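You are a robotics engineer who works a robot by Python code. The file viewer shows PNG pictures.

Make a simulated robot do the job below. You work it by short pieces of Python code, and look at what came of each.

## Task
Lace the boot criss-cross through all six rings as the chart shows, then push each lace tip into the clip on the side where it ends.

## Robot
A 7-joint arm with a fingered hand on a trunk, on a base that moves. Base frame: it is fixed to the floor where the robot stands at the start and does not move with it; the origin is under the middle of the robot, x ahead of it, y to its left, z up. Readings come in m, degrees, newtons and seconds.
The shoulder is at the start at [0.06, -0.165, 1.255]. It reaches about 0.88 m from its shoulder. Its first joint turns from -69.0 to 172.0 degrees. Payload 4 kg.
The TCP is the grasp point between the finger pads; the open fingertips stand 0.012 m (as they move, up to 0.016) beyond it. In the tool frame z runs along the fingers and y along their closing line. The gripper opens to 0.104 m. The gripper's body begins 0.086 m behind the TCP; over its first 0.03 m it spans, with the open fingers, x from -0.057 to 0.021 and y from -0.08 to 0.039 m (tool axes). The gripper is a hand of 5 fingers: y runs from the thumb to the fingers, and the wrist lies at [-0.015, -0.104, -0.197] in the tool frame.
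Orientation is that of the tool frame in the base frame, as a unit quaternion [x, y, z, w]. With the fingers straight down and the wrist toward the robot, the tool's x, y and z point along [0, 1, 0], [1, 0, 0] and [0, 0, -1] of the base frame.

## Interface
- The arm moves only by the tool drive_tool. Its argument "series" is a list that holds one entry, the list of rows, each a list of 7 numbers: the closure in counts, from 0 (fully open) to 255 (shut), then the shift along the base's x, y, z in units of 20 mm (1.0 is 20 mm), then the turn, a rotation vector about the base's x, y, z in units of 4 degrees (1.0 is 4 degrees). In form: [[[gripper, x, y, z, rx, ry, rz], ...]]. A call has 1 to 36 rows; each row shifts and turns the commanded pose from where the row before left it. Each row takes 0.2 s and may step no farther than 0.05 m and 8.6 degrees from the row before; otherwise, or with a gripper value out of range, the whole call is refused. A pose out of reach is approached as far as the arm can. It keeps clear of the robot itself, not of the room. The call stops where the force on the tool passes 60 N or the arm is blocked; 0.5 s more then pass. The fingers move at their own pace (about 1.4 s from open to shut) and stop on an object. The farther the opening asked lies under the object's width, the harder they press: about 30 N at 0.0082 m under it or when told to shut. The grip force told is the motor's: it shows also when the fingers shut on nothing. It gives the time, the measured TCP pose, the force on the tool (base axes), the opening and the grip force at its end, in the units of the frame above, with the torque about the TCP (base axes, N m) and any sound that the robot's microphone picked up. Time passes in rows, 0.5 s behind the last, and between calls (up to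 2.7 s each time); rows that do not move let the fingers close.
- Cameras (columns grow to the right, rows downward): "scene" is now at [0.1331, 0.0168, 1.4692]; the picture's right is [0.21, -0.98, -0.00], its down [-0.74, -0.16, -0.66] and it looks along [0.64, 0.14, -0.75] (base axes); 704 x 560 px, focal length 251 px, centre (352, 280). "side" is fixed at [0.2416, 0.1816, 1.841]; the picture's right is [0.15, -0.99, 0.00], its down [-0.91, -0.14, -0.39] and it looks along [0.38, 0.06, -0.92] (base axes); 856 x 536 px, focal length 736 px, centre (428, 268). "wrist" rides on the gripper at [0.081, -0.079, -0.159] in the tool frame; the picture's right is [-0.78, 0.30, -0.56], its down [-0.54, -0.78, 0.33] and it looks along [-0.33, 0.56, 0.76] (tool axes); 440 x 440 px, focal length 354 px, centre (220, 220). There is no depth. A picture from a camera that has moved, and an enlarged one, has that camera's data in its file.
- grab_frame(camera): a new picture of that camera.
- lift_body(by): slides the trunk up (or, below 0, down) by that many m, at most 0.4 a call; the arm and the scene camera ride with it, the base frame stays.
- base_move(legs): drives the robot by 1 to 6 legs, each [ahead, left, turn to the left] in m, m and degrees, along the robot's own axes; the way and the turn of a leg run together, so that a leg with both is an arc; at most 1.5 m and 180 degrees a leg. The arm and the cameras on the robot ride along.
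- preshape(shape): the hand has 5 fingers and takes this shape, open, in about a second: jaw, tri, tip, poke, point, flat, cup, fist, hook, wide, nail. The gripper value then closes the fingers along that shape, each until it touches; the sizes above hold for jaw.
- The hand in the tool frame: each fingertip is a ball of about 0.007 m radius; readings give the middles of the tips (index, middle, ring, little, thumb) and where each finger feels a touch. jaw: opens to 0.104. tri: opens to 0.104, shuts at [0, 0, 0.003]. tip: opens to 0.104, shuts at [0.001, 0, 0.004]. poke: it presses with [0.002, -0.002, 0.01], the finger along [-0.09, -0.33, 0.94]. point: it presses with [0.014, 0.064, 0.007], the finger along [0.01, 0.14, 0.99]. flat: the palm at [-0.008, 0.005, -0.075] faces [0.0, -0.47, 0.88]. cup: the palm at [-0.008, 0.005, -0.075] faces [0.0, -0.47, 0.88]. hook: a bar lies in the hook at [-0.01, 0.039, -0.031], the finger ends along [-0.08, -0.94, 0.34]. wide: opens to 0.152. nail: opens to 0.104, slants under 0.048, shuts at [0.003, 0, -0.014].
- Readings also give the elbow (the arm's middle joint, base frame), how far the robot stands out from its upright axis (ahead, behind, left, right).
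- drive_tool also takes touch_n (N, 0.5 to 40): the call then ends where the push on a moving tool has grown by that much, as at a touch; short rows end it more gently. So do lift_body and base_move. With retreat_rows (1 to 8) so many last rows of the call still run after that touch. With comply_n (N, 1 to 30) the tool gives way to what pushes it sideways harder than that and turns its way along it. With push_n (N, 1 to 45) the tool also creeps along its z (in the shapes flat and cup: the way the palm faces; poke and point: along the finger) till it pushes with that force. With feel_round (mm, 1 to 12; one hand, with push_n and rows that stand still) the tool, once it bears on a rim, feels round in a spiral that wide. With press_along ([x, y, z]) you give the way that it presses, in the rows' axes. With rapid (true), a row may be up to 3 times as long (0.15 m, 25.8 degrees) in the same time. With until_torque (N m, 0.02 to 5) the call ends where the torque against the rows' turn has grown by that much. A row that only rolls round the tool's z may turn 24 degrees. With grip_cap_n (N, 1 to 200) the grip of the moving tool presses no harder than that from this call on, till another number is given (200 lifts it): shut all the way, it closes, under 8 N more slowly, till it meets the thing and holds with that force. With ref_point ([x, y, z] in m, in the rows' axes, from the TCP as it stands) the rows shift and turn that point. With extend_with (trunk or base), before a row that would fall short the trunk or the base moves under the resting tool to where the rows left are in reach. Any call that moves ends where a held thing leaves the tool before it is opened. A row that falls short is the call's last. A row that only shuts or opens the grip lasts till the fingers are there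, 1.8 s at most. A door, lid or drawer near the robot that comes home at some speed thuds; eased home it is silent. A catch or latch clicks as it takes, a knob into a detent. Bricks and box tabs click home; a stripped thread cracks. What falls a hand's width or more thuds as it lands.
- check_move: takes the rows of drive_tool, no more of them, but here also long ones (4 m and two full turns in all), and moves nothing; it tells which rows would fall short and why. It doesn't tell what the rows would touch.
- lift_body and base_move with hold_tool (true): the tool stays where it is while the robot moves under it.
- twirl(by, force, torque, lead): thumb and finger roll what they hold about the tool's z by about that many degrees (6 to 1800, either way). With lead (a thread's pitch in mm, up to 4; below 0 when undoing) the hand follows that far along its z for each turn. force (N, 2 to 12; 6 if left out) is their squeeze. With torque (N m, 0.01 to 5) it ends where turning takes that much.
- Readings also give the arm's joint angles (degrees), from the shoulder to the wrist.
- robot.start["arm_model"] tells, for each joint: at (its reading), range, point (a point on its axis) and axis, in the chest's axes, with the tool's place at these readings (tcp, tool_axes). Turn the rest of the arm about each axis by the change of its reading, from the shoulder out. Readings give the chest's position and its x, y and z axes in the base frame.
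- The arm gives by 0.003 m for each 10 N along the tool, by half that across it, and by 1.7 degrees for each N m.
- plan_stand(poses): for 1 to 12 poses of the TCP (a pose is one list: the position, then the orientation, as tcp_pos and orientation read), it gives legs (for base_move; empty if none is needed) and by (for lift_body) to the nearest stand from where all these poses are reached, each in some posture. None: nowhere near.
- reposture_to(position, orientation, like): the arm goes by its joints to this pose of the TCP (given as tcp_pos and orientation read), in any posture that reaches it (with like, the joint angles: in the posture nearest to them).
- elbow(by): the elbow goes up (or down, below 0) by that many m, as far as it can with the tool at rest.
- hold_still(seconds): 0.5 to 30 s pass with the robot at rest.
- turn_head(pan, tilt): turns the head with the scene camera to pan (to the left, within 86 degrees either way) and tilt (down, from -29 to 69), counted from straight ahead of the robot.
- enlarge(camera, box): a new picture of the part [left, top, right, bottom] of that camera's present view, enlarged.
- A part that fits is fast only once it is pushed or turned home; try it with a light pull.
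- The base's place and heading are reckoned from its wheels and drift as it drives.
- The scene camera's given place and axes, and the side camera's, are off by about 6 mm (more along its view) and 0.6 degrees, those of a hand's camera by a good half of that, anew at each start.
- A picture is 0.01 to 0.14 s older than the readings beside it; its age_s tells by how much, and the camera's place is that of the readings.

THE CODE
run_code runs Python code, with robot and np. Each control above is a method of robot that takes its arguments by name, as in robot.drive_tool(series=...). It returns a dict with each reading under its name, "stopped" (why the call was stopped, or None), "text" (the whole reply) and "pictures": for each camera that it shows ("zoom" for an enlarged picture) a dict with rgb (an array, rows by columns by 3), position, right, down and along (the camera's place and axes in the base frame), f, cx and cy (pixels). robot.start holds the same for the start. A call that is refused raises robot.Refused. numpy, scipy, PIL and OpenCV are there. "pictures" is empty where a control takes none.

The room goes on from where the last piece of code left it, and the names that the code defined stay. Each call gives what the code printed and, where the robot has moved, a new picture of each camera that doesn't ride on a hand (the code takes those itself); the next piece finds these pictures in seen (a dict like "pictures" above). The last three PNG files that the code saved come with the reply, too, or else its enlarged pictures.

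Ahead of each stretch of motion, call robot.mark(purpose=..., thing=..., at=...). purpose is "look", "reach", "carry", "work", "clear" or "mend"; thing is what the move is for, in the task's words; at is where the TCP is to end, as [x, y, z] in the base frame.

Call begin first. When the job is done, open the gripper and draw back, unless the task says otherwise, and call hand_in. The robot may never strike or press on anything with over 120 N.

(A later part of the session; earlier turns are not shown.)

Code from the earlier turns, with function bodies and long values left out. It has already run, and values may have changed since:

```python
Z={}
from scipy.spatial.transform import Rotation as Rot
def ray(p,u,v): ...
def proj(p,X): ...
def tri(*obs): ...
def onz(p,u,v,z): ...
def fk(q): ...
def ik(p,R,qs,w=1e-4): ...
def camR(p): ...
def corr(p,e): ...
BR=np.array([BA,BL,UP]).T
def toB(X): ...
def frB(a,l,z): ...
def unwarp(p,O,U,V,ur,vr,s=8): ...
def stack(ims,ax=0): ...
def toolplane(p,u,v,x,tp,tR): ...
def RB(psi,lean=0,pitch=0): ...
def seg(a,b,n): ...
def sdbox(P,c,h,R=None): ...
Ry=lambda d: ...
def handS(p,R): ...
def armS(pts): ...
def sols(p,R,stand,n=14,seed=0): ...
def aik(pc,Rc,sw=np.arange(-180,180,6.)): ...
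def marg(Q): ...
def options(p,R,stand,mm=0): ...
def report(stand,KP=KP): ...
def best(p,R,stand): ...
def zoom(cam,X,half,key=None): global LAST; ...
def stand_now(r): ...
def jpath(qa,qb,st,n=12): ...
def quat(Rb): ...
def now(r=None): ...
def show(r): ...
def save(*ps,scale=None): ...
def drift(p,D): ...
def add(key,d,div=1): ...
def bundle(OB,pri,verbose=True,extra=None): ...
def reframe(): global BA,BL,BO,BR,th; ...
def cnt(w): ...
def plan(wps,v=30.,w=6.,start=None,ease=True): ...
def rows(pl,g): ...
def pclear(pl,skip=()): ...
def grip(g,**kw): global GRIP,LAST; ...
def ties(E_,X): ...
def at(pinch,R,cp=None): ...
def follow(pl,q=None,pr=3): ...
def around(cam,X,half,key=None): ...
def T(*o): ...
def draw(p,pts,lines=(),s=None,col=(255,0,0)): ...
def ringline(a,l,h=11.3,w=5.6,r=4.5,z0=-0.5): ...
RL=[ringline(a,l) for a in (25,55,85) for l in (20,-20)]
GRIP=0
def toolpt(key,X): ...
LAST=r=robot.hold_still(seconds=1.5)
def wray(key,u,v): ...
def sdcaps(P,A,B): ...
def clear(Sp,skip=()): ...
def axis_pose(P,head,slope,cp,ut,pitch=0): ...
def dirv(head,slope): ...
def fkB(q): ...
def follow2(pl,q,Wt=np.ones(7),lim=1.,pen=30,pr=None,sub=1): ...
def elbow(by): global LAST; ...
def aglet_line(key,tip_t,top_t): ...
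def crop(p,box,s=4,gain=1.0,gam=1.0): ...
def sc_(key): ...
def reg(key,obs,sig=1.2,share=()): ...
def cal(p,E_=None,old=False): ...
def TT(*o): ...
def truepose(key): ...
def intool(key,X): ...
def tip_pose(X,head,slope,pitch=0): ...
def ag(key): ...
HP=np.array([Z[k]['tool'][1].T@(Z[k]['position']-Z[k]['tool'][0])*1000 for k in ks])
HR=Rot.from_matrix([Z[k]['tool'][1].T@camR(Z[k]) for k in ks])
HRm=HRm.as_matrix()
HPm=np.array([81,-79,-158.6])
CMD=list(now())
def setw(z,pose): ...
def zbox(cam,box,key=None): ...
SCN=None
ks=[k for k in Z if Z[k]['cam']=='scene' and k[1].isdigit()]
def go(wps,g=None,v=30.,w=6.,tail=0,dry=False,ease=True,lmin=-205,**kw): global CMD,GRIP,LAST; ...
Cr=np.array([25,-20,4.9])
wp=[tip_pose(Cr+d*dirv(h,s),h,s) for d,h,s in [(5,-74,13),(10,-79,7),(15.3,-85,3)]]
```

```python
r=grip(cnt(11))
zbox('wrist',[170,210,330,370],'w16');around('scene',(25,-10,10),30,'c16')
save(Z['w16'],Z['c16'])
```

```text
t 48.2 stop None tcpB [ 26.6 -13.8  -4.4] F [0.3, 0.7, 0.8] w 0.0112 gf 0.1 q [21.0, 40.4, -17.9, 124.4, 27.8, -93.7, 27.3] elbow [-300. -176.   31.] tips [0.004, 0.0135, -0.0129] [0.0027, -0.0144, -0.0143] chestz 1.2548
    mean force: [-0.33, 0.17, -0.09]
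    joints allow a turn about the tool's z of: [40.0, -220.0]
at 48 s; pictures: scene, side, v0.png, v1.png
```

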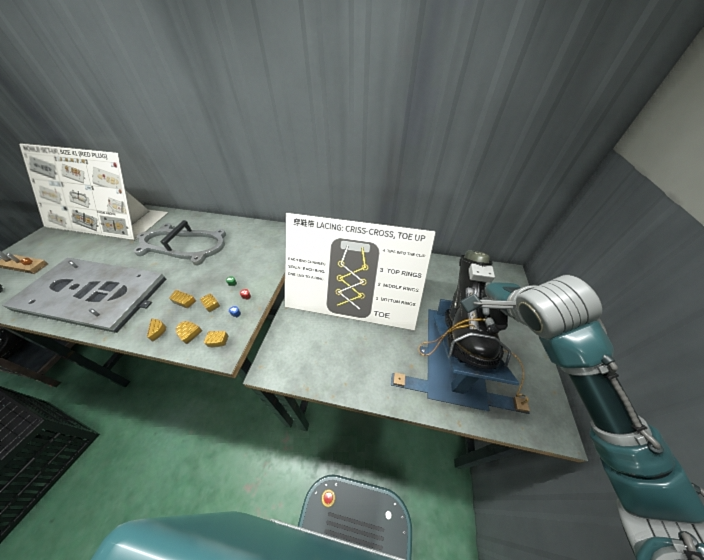

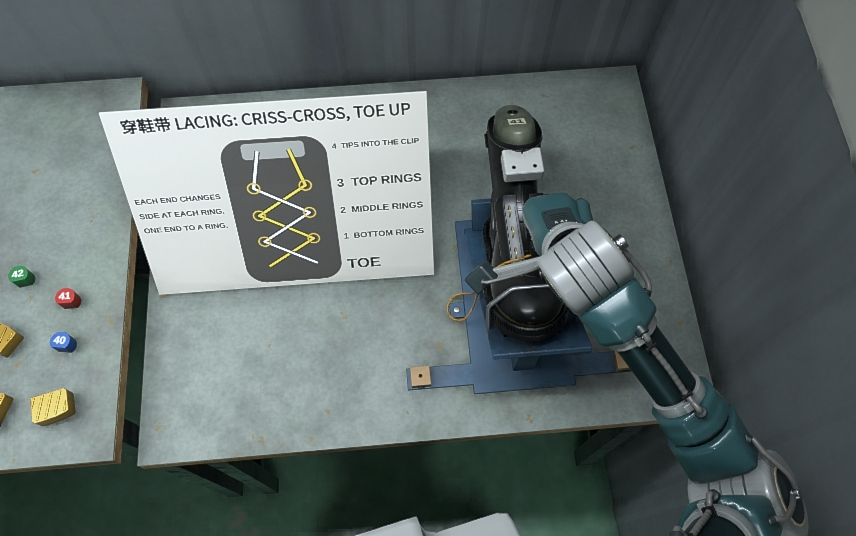

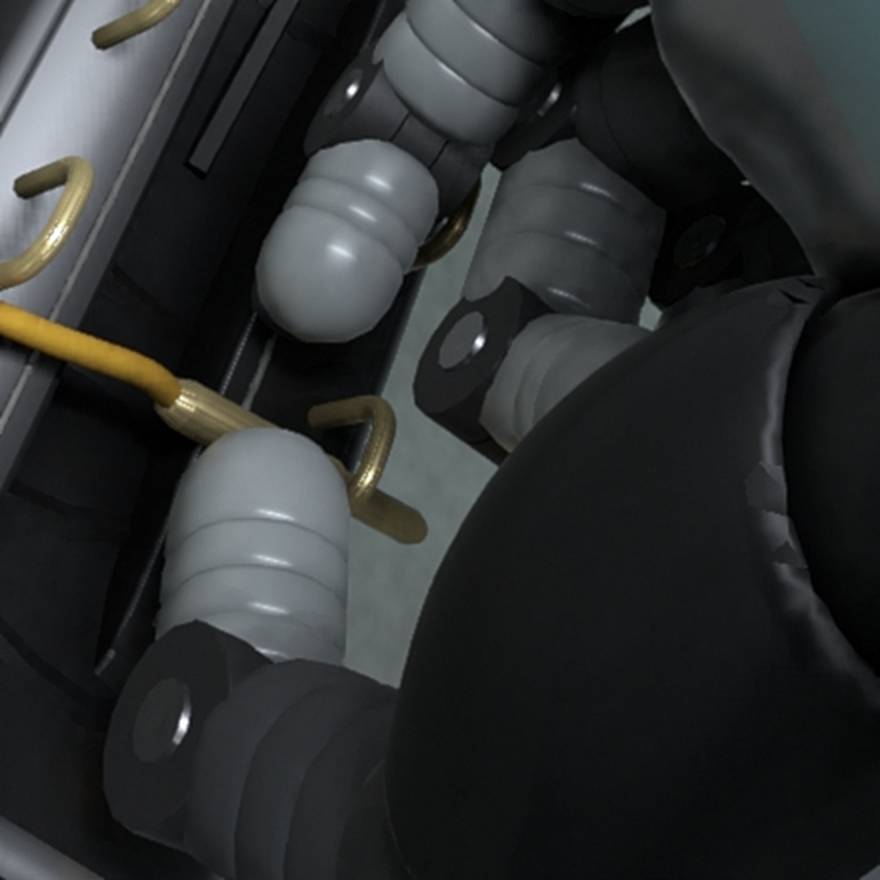

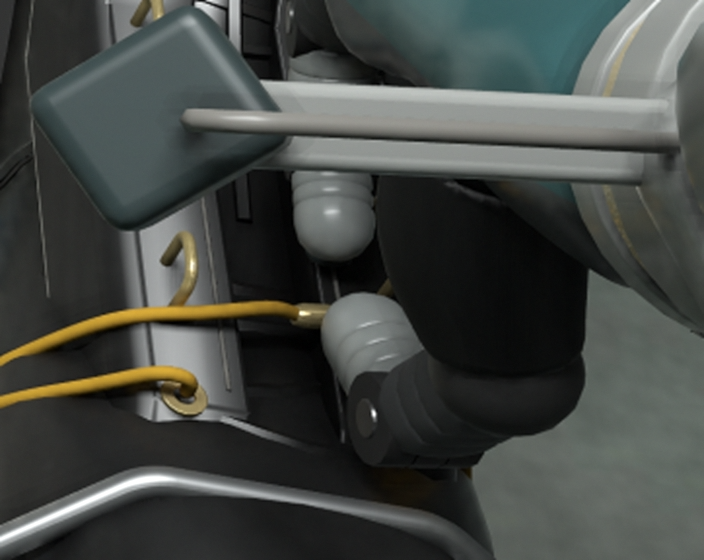

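```python
def onB(key,u,v,z):
    s=sc_(key);o,d=ray(cal(Z[key]),u/s,v/s);o=toB(o);d=BR.T@d;return np.round(o+d*(z-o[2])/d[2],1)
reg('w16',[((30.6,20,-.5),(21,187)),((49.4,20,-.5),(100,40)),((30.6,-20,-.5),(316,416))])
print(onB('w16',411,528,1.5),onB('w16',173,396,1.6),TT(('w16',173,396),('c16',298,314)))
p,R=CMD
CPN=np.array([3.4,-0.8,-11.9])
hov=at((27,-31,21),RB(8,0),CPN)
robot.mark(purpose="reach",thing="left lace tip beyond the right bottom ring",at=[float(x) for x in frB(27,-34,-10)])
r=go([(p+[0,1,9],R),at((25,-17,21),RB(6,3),CPN),hov],v=8,w=4,tail=1)
zbox('wrist',[170,210,330,370],'w17');around('scene',(25,-15,10),30,'c17');around('side',(25,0,10),71,'s17')
save(*[draw(Z[k],[(0,20,0),(0,-20,0)],RL) for k in ('w17','c17','s17')])
```

```text
w16 shift [0.27 0.32 0.38] res [ 1.   1.6 -1.2 -1.6  0.2 -0.2]
[ 25.8 -34.4   1.5] [21.6 -2.5  1.6] (array([22.6, -3.7,  0. ]), [0.0003, 0.0003])
rows 7 hand clearance ((1.9, 'rings'), 0, 6) elbow l min -194 joint margin 20 arm (103.7, 'toe')
t 49.9 stop None tcpB [ 27.6 -35.1  10.8] F [-0.3, -0.6, -0.1] w 0.0112 gf 0.0 q [18.9, 43.8, -9.2, 122.0, 41.2, -88.7, 20.6] elbow [-315. -196.   42.] tips [0.004, 0.0135, -0.0129] [0.0027, -0.0144, -0.0143] chestz 1.2548
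    joints allow a turn about the tool's z of: [50.0, -210.0]
read-cmd [-0.66 -0.87  1.65] [-0.25 -0.07 -0.03]
at 50 s; pictures: scene, side, v0.png, v1.png, v2.png
```

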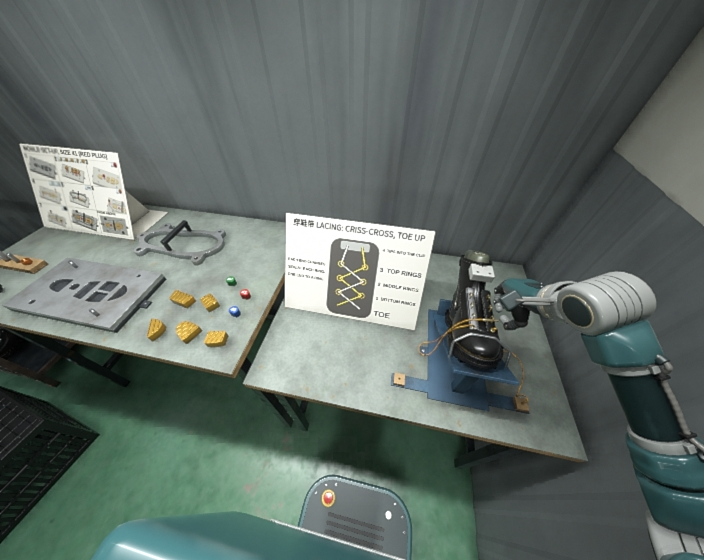

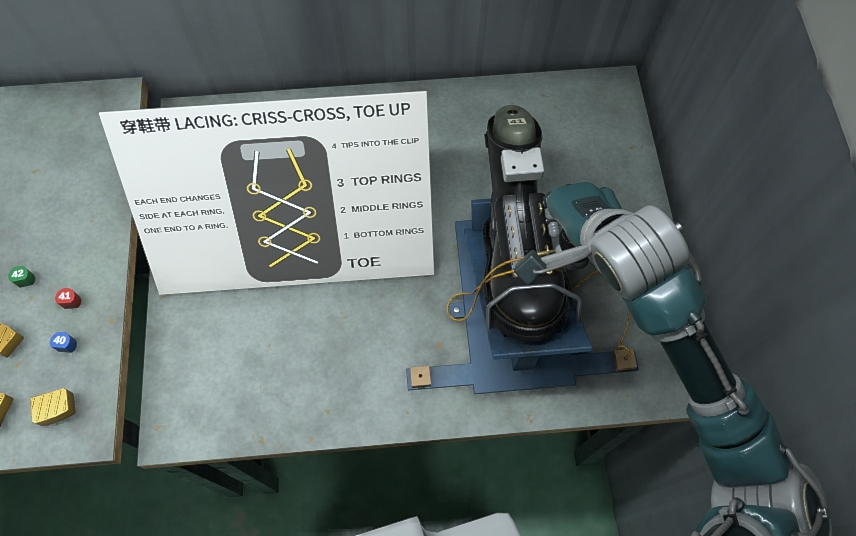

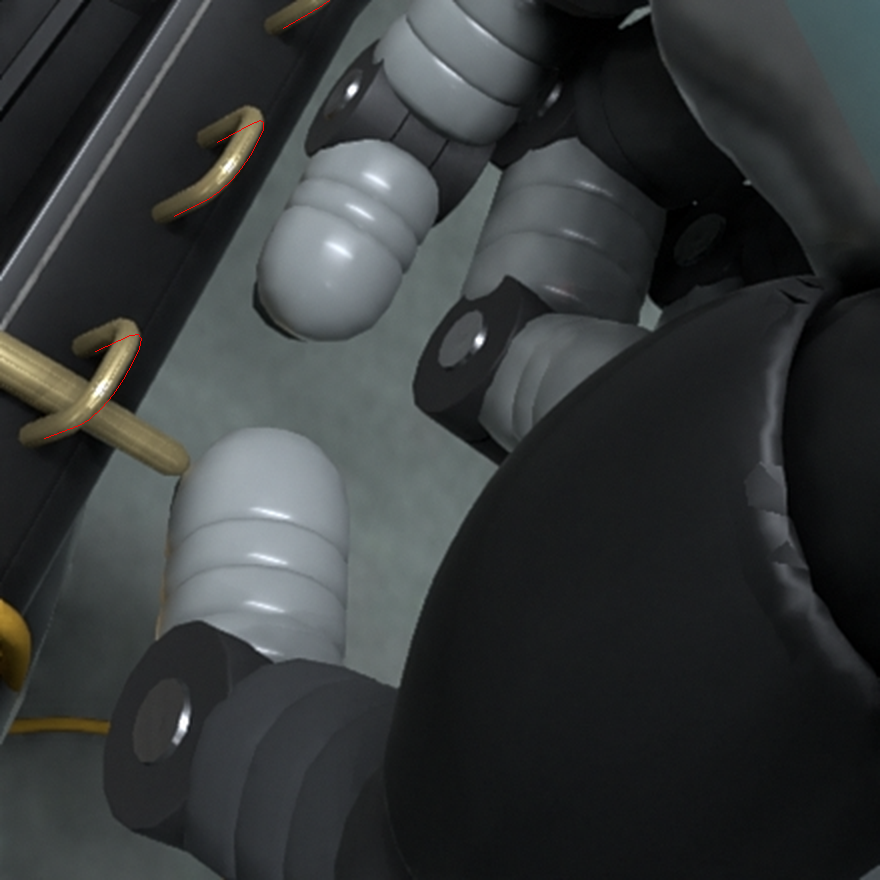

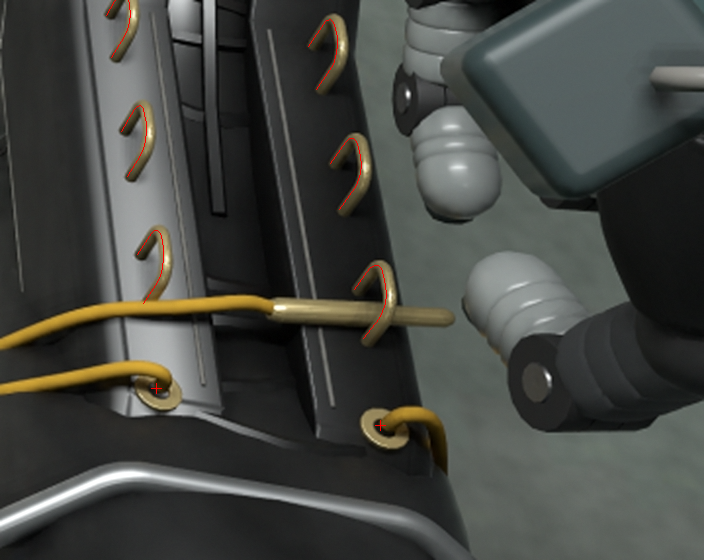

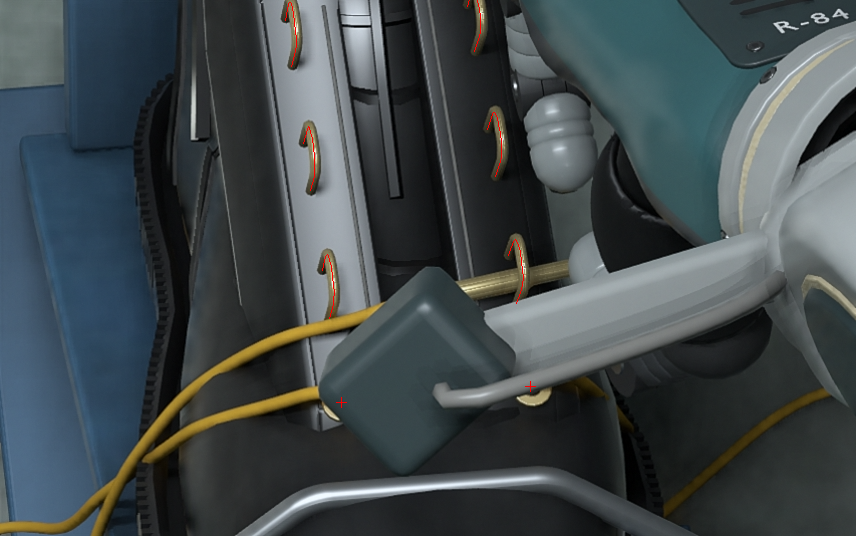

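```python
reg('w17',[((19.4,-20,-.5),(29,437)),((30.6,-20,-.5),(81,347)),((49.4,-20,-.5),(160,214)),((60.6,-20,-.5),(204,139)),((79.4,-20,-.5),(273,25))])
reg('c17',[((19.4,-20,-.5),(368,340)),((30.6,-20,-.5),(359,290)),((49.4,-20,-.5),(343,210)),((0,20,0),(158,392)),((0,-20,0),(384,428)),((49.4,20,-.5),(131,177)),((79.4,-20,-.5),(321,89))])
e_=TT(('w17',176,461),('c17',446,318));print(e_,onB('w17',176,461,1.5),TT(('w17',20,368),('c17',345,313)),onB('c17',272,308,1.6))
DL=Z['w17']['dl']
tg=at(np.array([25.8,-29.6,2.4])-DL,RB(6,0),CPN)
print(clear(handS(tg[0]+DL,tg[1])))
r=go([tg],v=5,w=3,tail=1,touch_n=3)
zbox('wrist',[170,210,330,370],'w18');around('scene',(25,-15,10),30,'c18')
save(*[draw(Z[k],[(0,20,0),(0,-20,0)],RL) for k in ('w18','c18')])
```

```text
w17 shift [ 0.67 -1.43  0.21] res [ 0.4 -1.   0.2  1.2  0.7 -0.7  0.3  0.5 -1.3  0.2]
c17 shift [ 1.05  0.07 -1.24] res [-0.7  0.2 -0.9  0.9  0.1  0.8  1.5 -2.2  1.1 -0.6 -0.6  0.3 -0.6  0.8]
(array([ 26.7, -34.8,   0.6]), [0.0, 0.0]) [ 26.3 -34.4   1.5] (array([ 22.7, -14.8,   2.9]), [0.0004, 0.0004]) [21.7 -2.3  1.6]
(-2.1, 'rings')
rows 7 hand clearance ((-3.5, 'rings'), 5, 6) elbow l min -195 joint margin 23 arm (110.0, 'toe')
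t 51.5 stop stopped in row 5: the force on the tool changed by as much as was asked; the commanded pose now lies on the row's line, as far along as the tool got tcpB [ 27.3 -31.7  -1.8] F [0.3, 0.2, 0.3] w 0.0113 gf 0.2 q [17.6, 43.1, -9.9, 121.9, 39.2, -87.7, 21.6] elbow [-318. -193.   40.] tips [0.004, 0.0135, -0.0129] [0.0027, -0.0144, -0.0143] chestz 1.2548
    touch: [[0.0078, 0.0217, -0.0109], -, -, -, -]
    joints allow a turn about the tool's z of: [50.0, -210.0]
    stopped in row 5: the force on the tool changed by as much as was asked; the commanded pose now lies on the row's line, as far along as the tool got
read-cmd [ 1.06 -0.19  7.87] [0.   0.   0.89]
CMD reset to reading
at 51 s; pictures: scene, side, v0.png, v1.png
```

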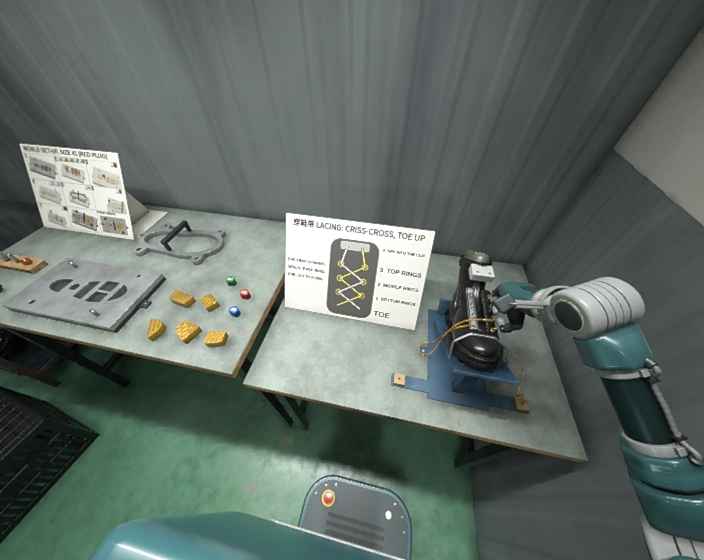

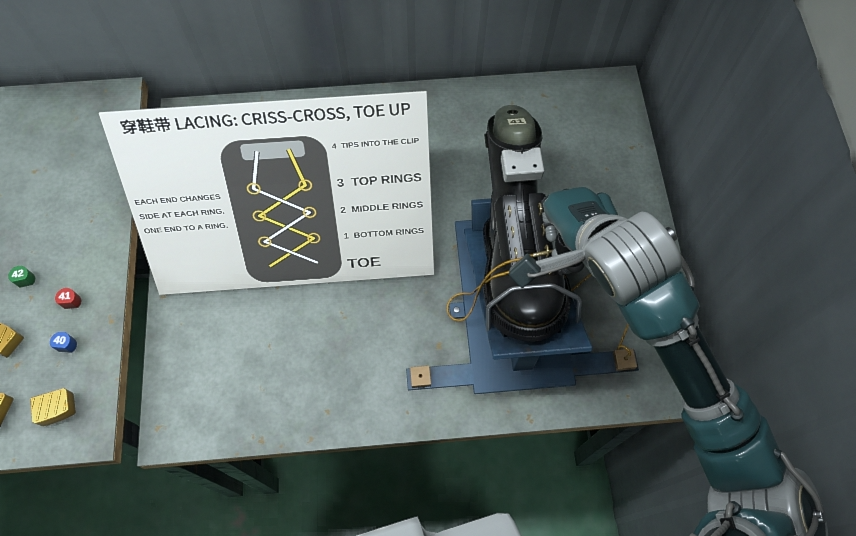

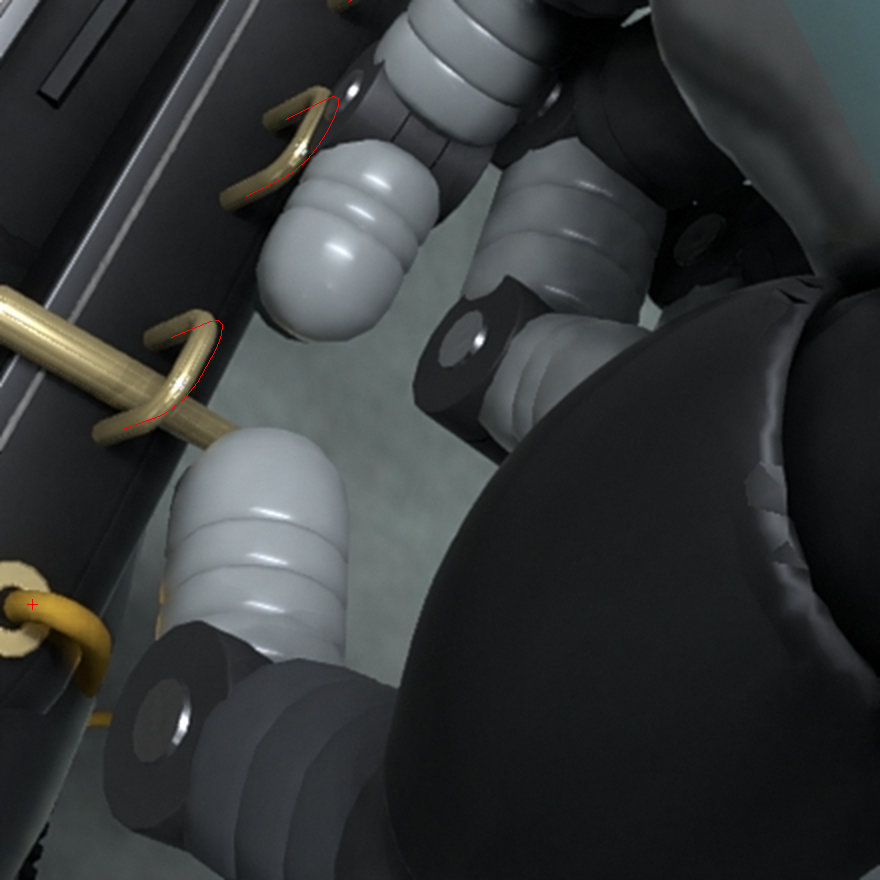

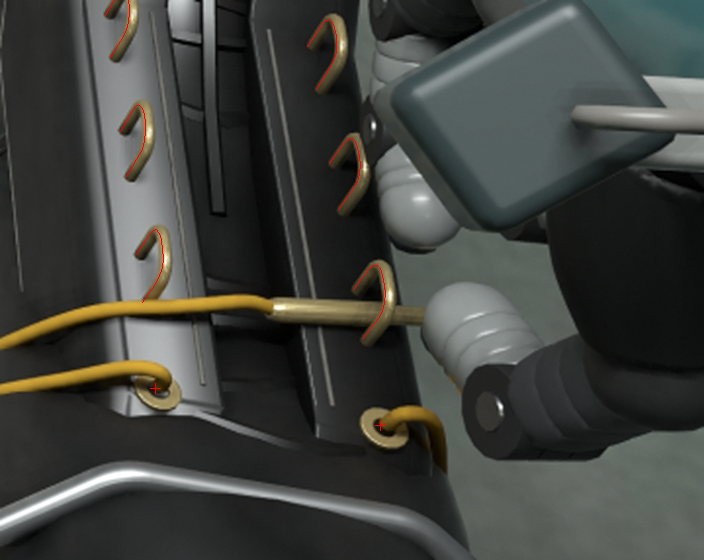

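```python
reg('w18',[((19.4,-20,-.5),(101,433)),((30.6,-20,-.5),(152,338)),((49.4,-20,-.5),(228,200)),((60.6,-20,-.5),(270,120)),((0,-20,0),(16,608))])
CMD[0]=CMD[0]+Z['w18']['dl'];print(CMD[0]+CMD[1]@CPN)
for ps in (-4,-2,0,2): print(ps,clear(handS(*at((26,-30,2.4),RB(ps,0),CPN))))
r=go([at((26.3,-30.8,8),RB(-1,0),CPN),at((26,-30.0,2.3),RB(-2,0),CPN)],v=4,w=3,tail=1)
zbox('wrist',[170,210,330,370],'w19');around('scene',(25,-15,10),30,'c19')
save(*[draw(Z[k],[(0,20,0),(0,-20,0),(26.5,-34.6,1.2)],RL) for k in ('w19','c19')])
```

```text
w18 shift [ 0.96 -1.25  0.92] res [ 2.7 -1.1  1.1  1.9  0.9 -1.2  0.3  1.8 -4.1 -1.1]
[ 27.1041 -29.6247  10.976 ]
-4 (-0.1, 'flapR')
-2 (0.0, 'flapR')
0 (-0.1, 'flapR')
2 (-0.3, 'flapR')
rows 7 hand clearance ((-0.1, 'flapR'), 5, 6) elbow l min -193 joint margin 22 arm (105.8, 'toe')
t 53.1 stop None tcpB [ 25.6 -33.5  -8.8] F [0.4, -0.5, -0.4] w 0.0122 gf 0.1 q [16.8, 41.2, -11.2, 123.2, 31.5, -90.9, 30.0] elbow [-320. -185.   31.] tips [0.0036, 0.0124, -0.0135] [0.0027, -0.0144, -0.0143] chestz 1.2548
    joints allow a turn about the tool's z of: [40.0, -220.0]
read-cmd [-1.03 -0.07  0.75] [-0.05  0.25 -0.19]
at 53 s; pictures: scene, side, v0.png, v1.png
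```

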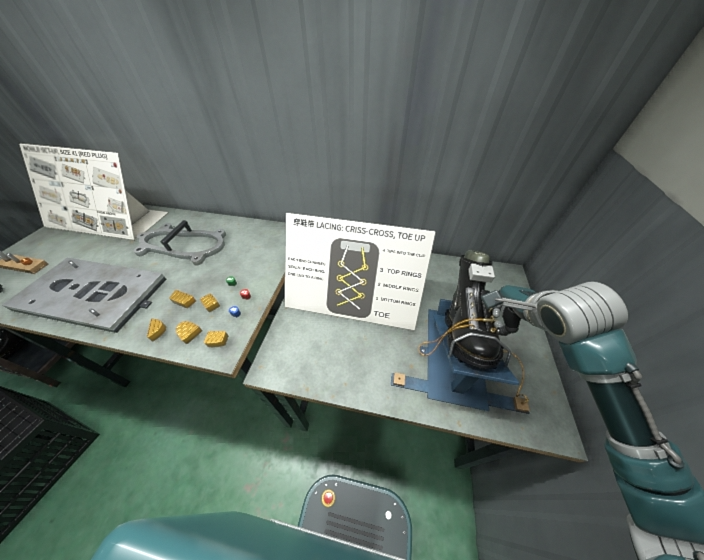

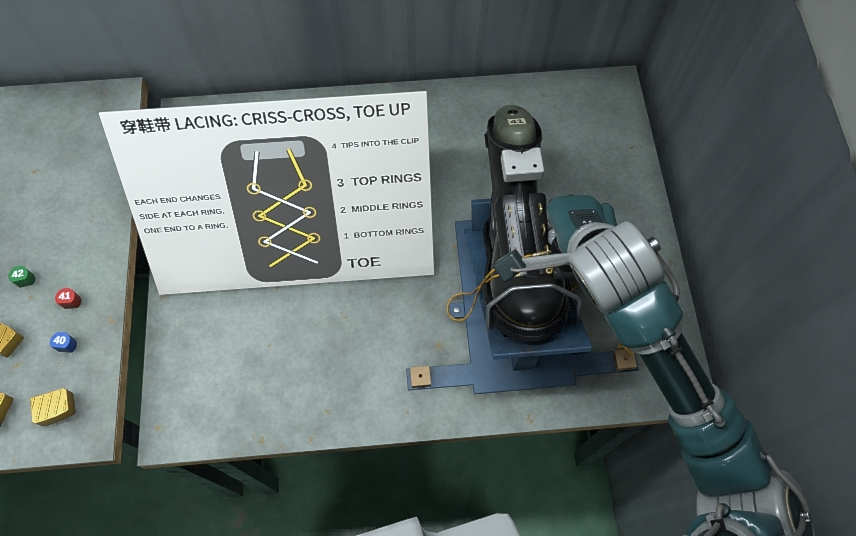

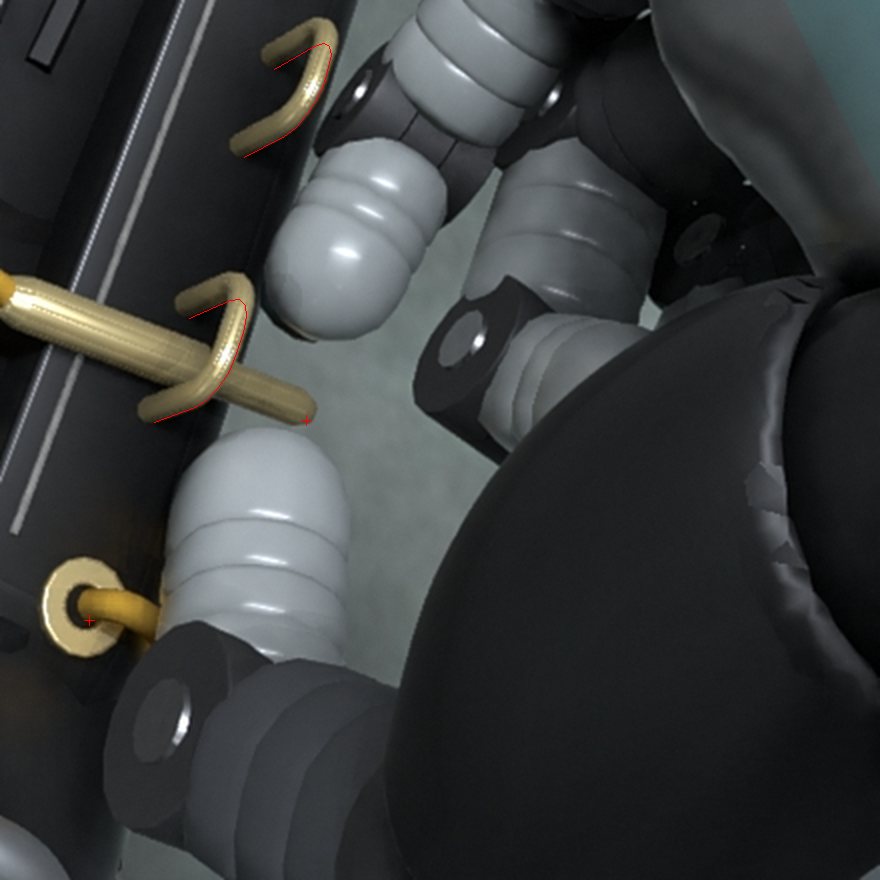

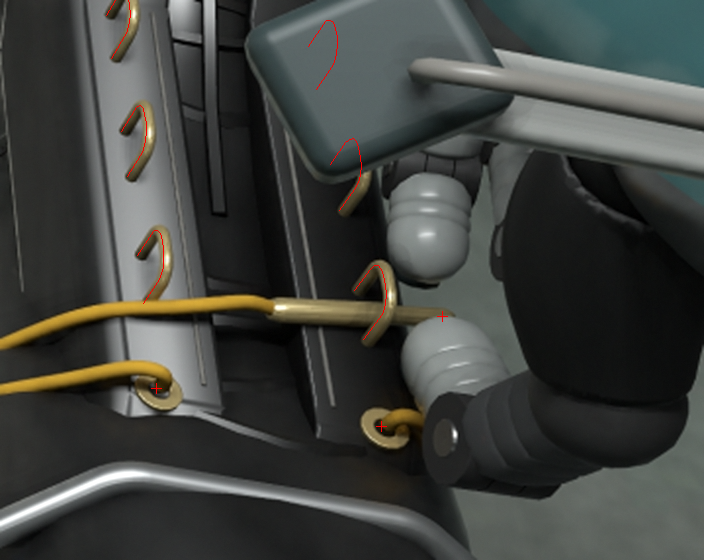

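```python
reg('w19',[((19.4,-20,-.5),(147,411)),((30.6,-20,-.5),(183,303)),((49.4,-20,-.5),(238,146)),((60.6,-20,-.5),(269,56)),((0,-20,0),(82,607))])
p,R=truepose('w19');print('pocket',p+R@CPN,'tip',onB('w19',302,407,1.0),intool('w19',onB('w19',302,407,1.0)))
print(proj(cal(Z['w19']),frB(*(p+R@CPN)))*2)
```

```text
w19 shift [-0.66 -1.3  -0.41] res [ 0.3 -1.5  0.1  2.3  0.2 -1.2 -0.6  0.9  0.1 -0.1]
pocket [ 25.3425 -31.3012   1.8877] tip [ 26.8 -34.9   1. ] [ -0.1458   0.7822 -11.0123]
[274.283  401.8928]
at 53 s; pictures: none, as the robot has not moved
```

```python
CMD[0]=CMD[0]+Z['w19']['dl']
r=go([at((26.0,-29.6,1.7),RB(-2,0),CPN)],v=4,w=3)
r=grip(255,grip_cap_n=4)
zbox('wrist',[170,210,330,370],'w20');around('scene',(25,-15,10),30,'c20')
save(Z['w20'],Z['c20'])
```

```text
rows 1 hand clearance ((-0.8, 'flapR'), 0, 1) elbow l min -185 joint margin 22 arm (104.6, 'toe')
t 53.8 stop None tcpB [ 26.2 -32.7  -9. ] F [0.3, -0.7, 0.3] w 0.0122 gf 0.0 q [16.9, 41.0, -11.5, 123.2, 31.3, -90.9, 30.1] elbow [-320. -185.   31.] tips [0.0036, 0.0124, -0.0135] [0.0027, -0.0144, -0.0143] chestz 1.2548
    touch: [[0.0073, 0.0083, -0.0067], -, -, -, -]
    joints allow a turn about the tool's z of: [40.0, -220.0]
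read-cmd [-0.52  0.33  1.15] [-0.21  0.28 -0.19]
t 54.9 stop None tcpB [ 26.4 -32.9  -9.7] F [1.3, -1.2, 1.5] w 0.0001 gf 4.2 q [17.0, 41.0, -11.4, 123.2, 31.3, -90.9, 30.1] elbow [-319. -185.   31.] tips [0.0045, 0.0058, -0.0136] [0.003, -0.0079, -0.0153] chestz 1.2549
    mean force: [0.46, -0.79, 0.81]
    touch: [[0.005, 0.0029, -0.0067], -, -, -, [0.0018, -0.0036, -0.0089]]
    joints allow a turn about the tool's z of: [40.0, -220.0]
at 55 s; pictures: scene, side, v0.png, v1.png
```

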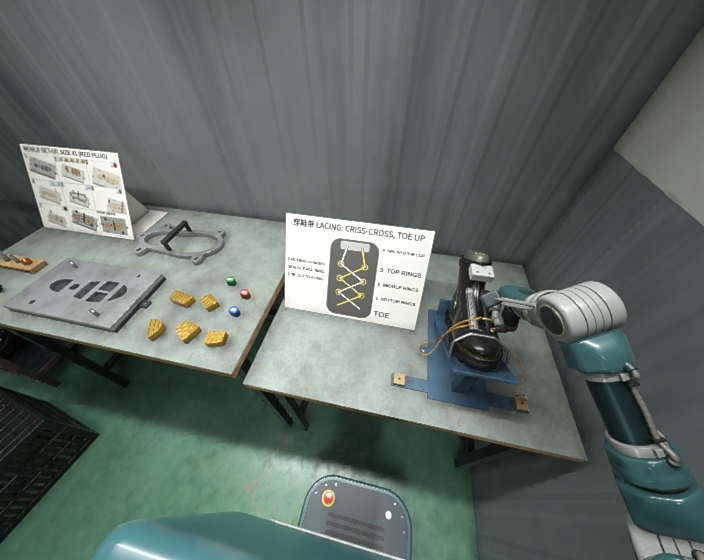

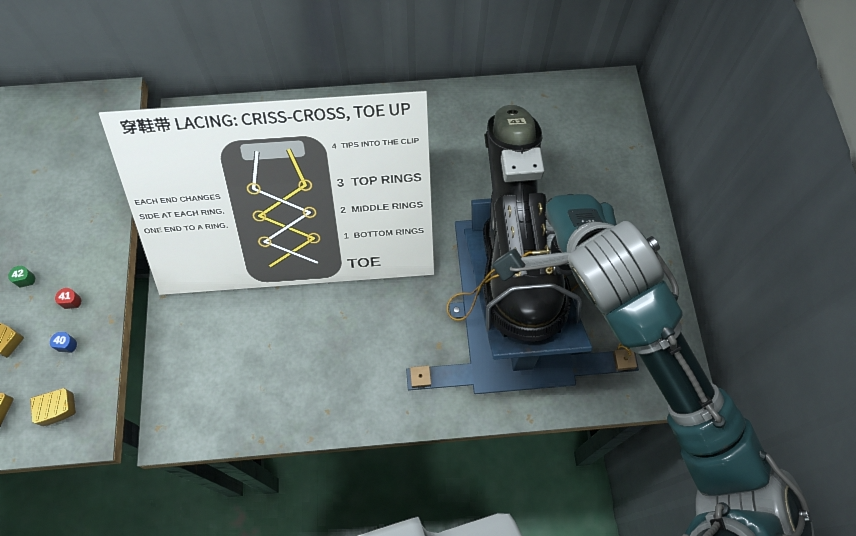

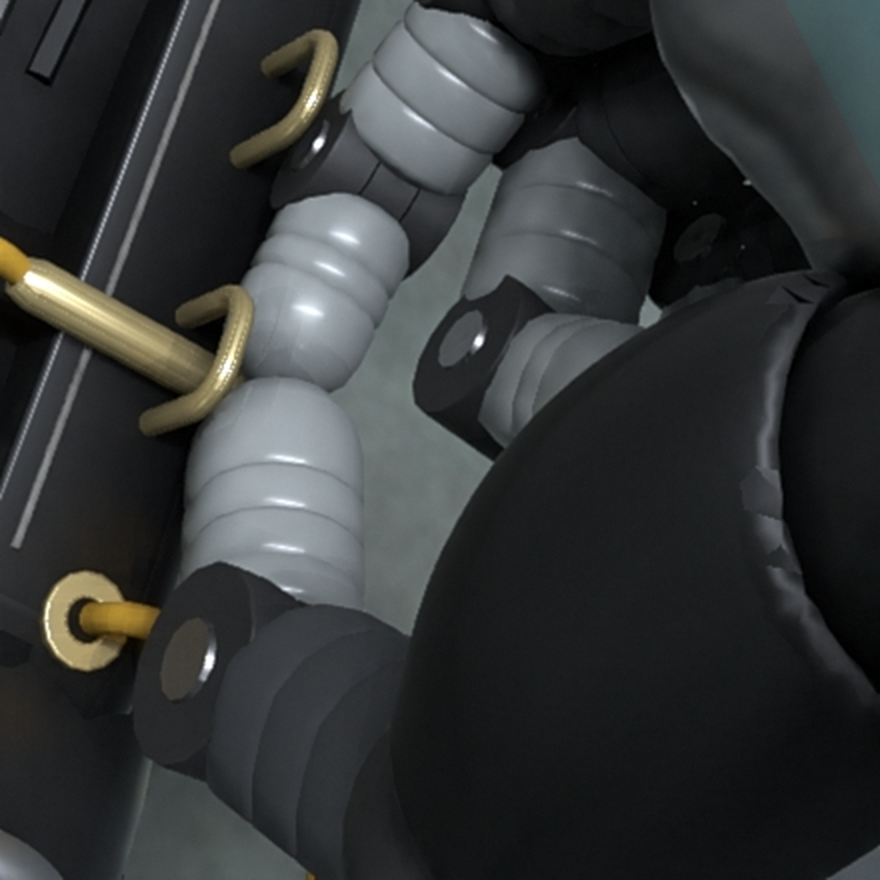

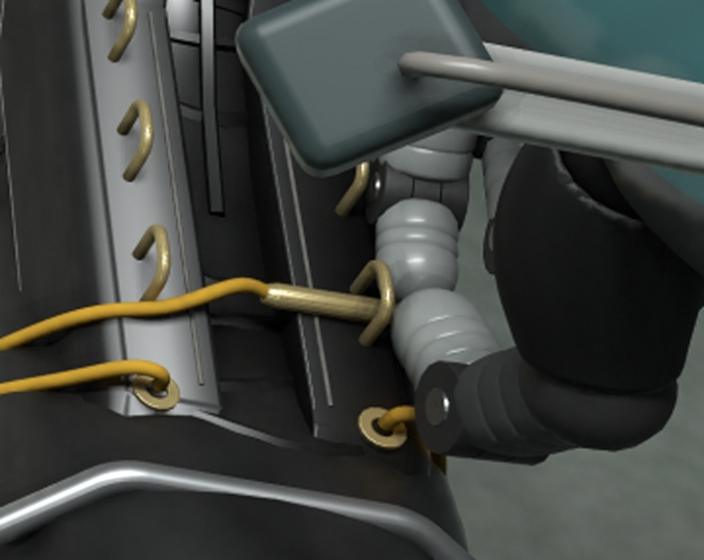

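```python
p,R=CMD
robot.mark(purpose="work",thing="left lace end, pulled through the right bottom ring",at=[float(x) for x in frB(26,-75,0)])
r=go([(p+[-.3,-8,2],R),(p+[-1,-45,4],R)],v=9,w=3,tail=1)
zbox('wrist',[130,190,330,390],'w21');around('scene',(25,-25,10),40,'c21')
save(Z['w21'],Z['c21'])
```

```text
rows 8 hand clearance ((1.7, 'bar'), 0, 7) elbow l min -204 joint margin 22 arm (106.2, 'toe')
t 56.6 stop None tcpB [ 25.3 -75.4  -6.3] F [0.7, -0.4, 0.0] w 0.0001 gf 3.5 q [13.5, 45.2, -5.1, 120.8, 36.8, -87.2, 25.9] elbow [-337. -206.   45.] tips [0.0045, 0.0058, -0.0136] [0.003, -0.0079, -0.0153] chestz 1.2548
    touch: [[0.0008, 0.0, -0.0087], -, -, -, [0.0012, -0.0029, -0.0101]]
    joints allow a turn about the tool's z of: [50.0, -210.0]
read-cmd [-0.42  2.65 -0.15] [-0.05  0.25 -0.19]
at 57 s; pictures: scene, side, v0.png, v1.png
```

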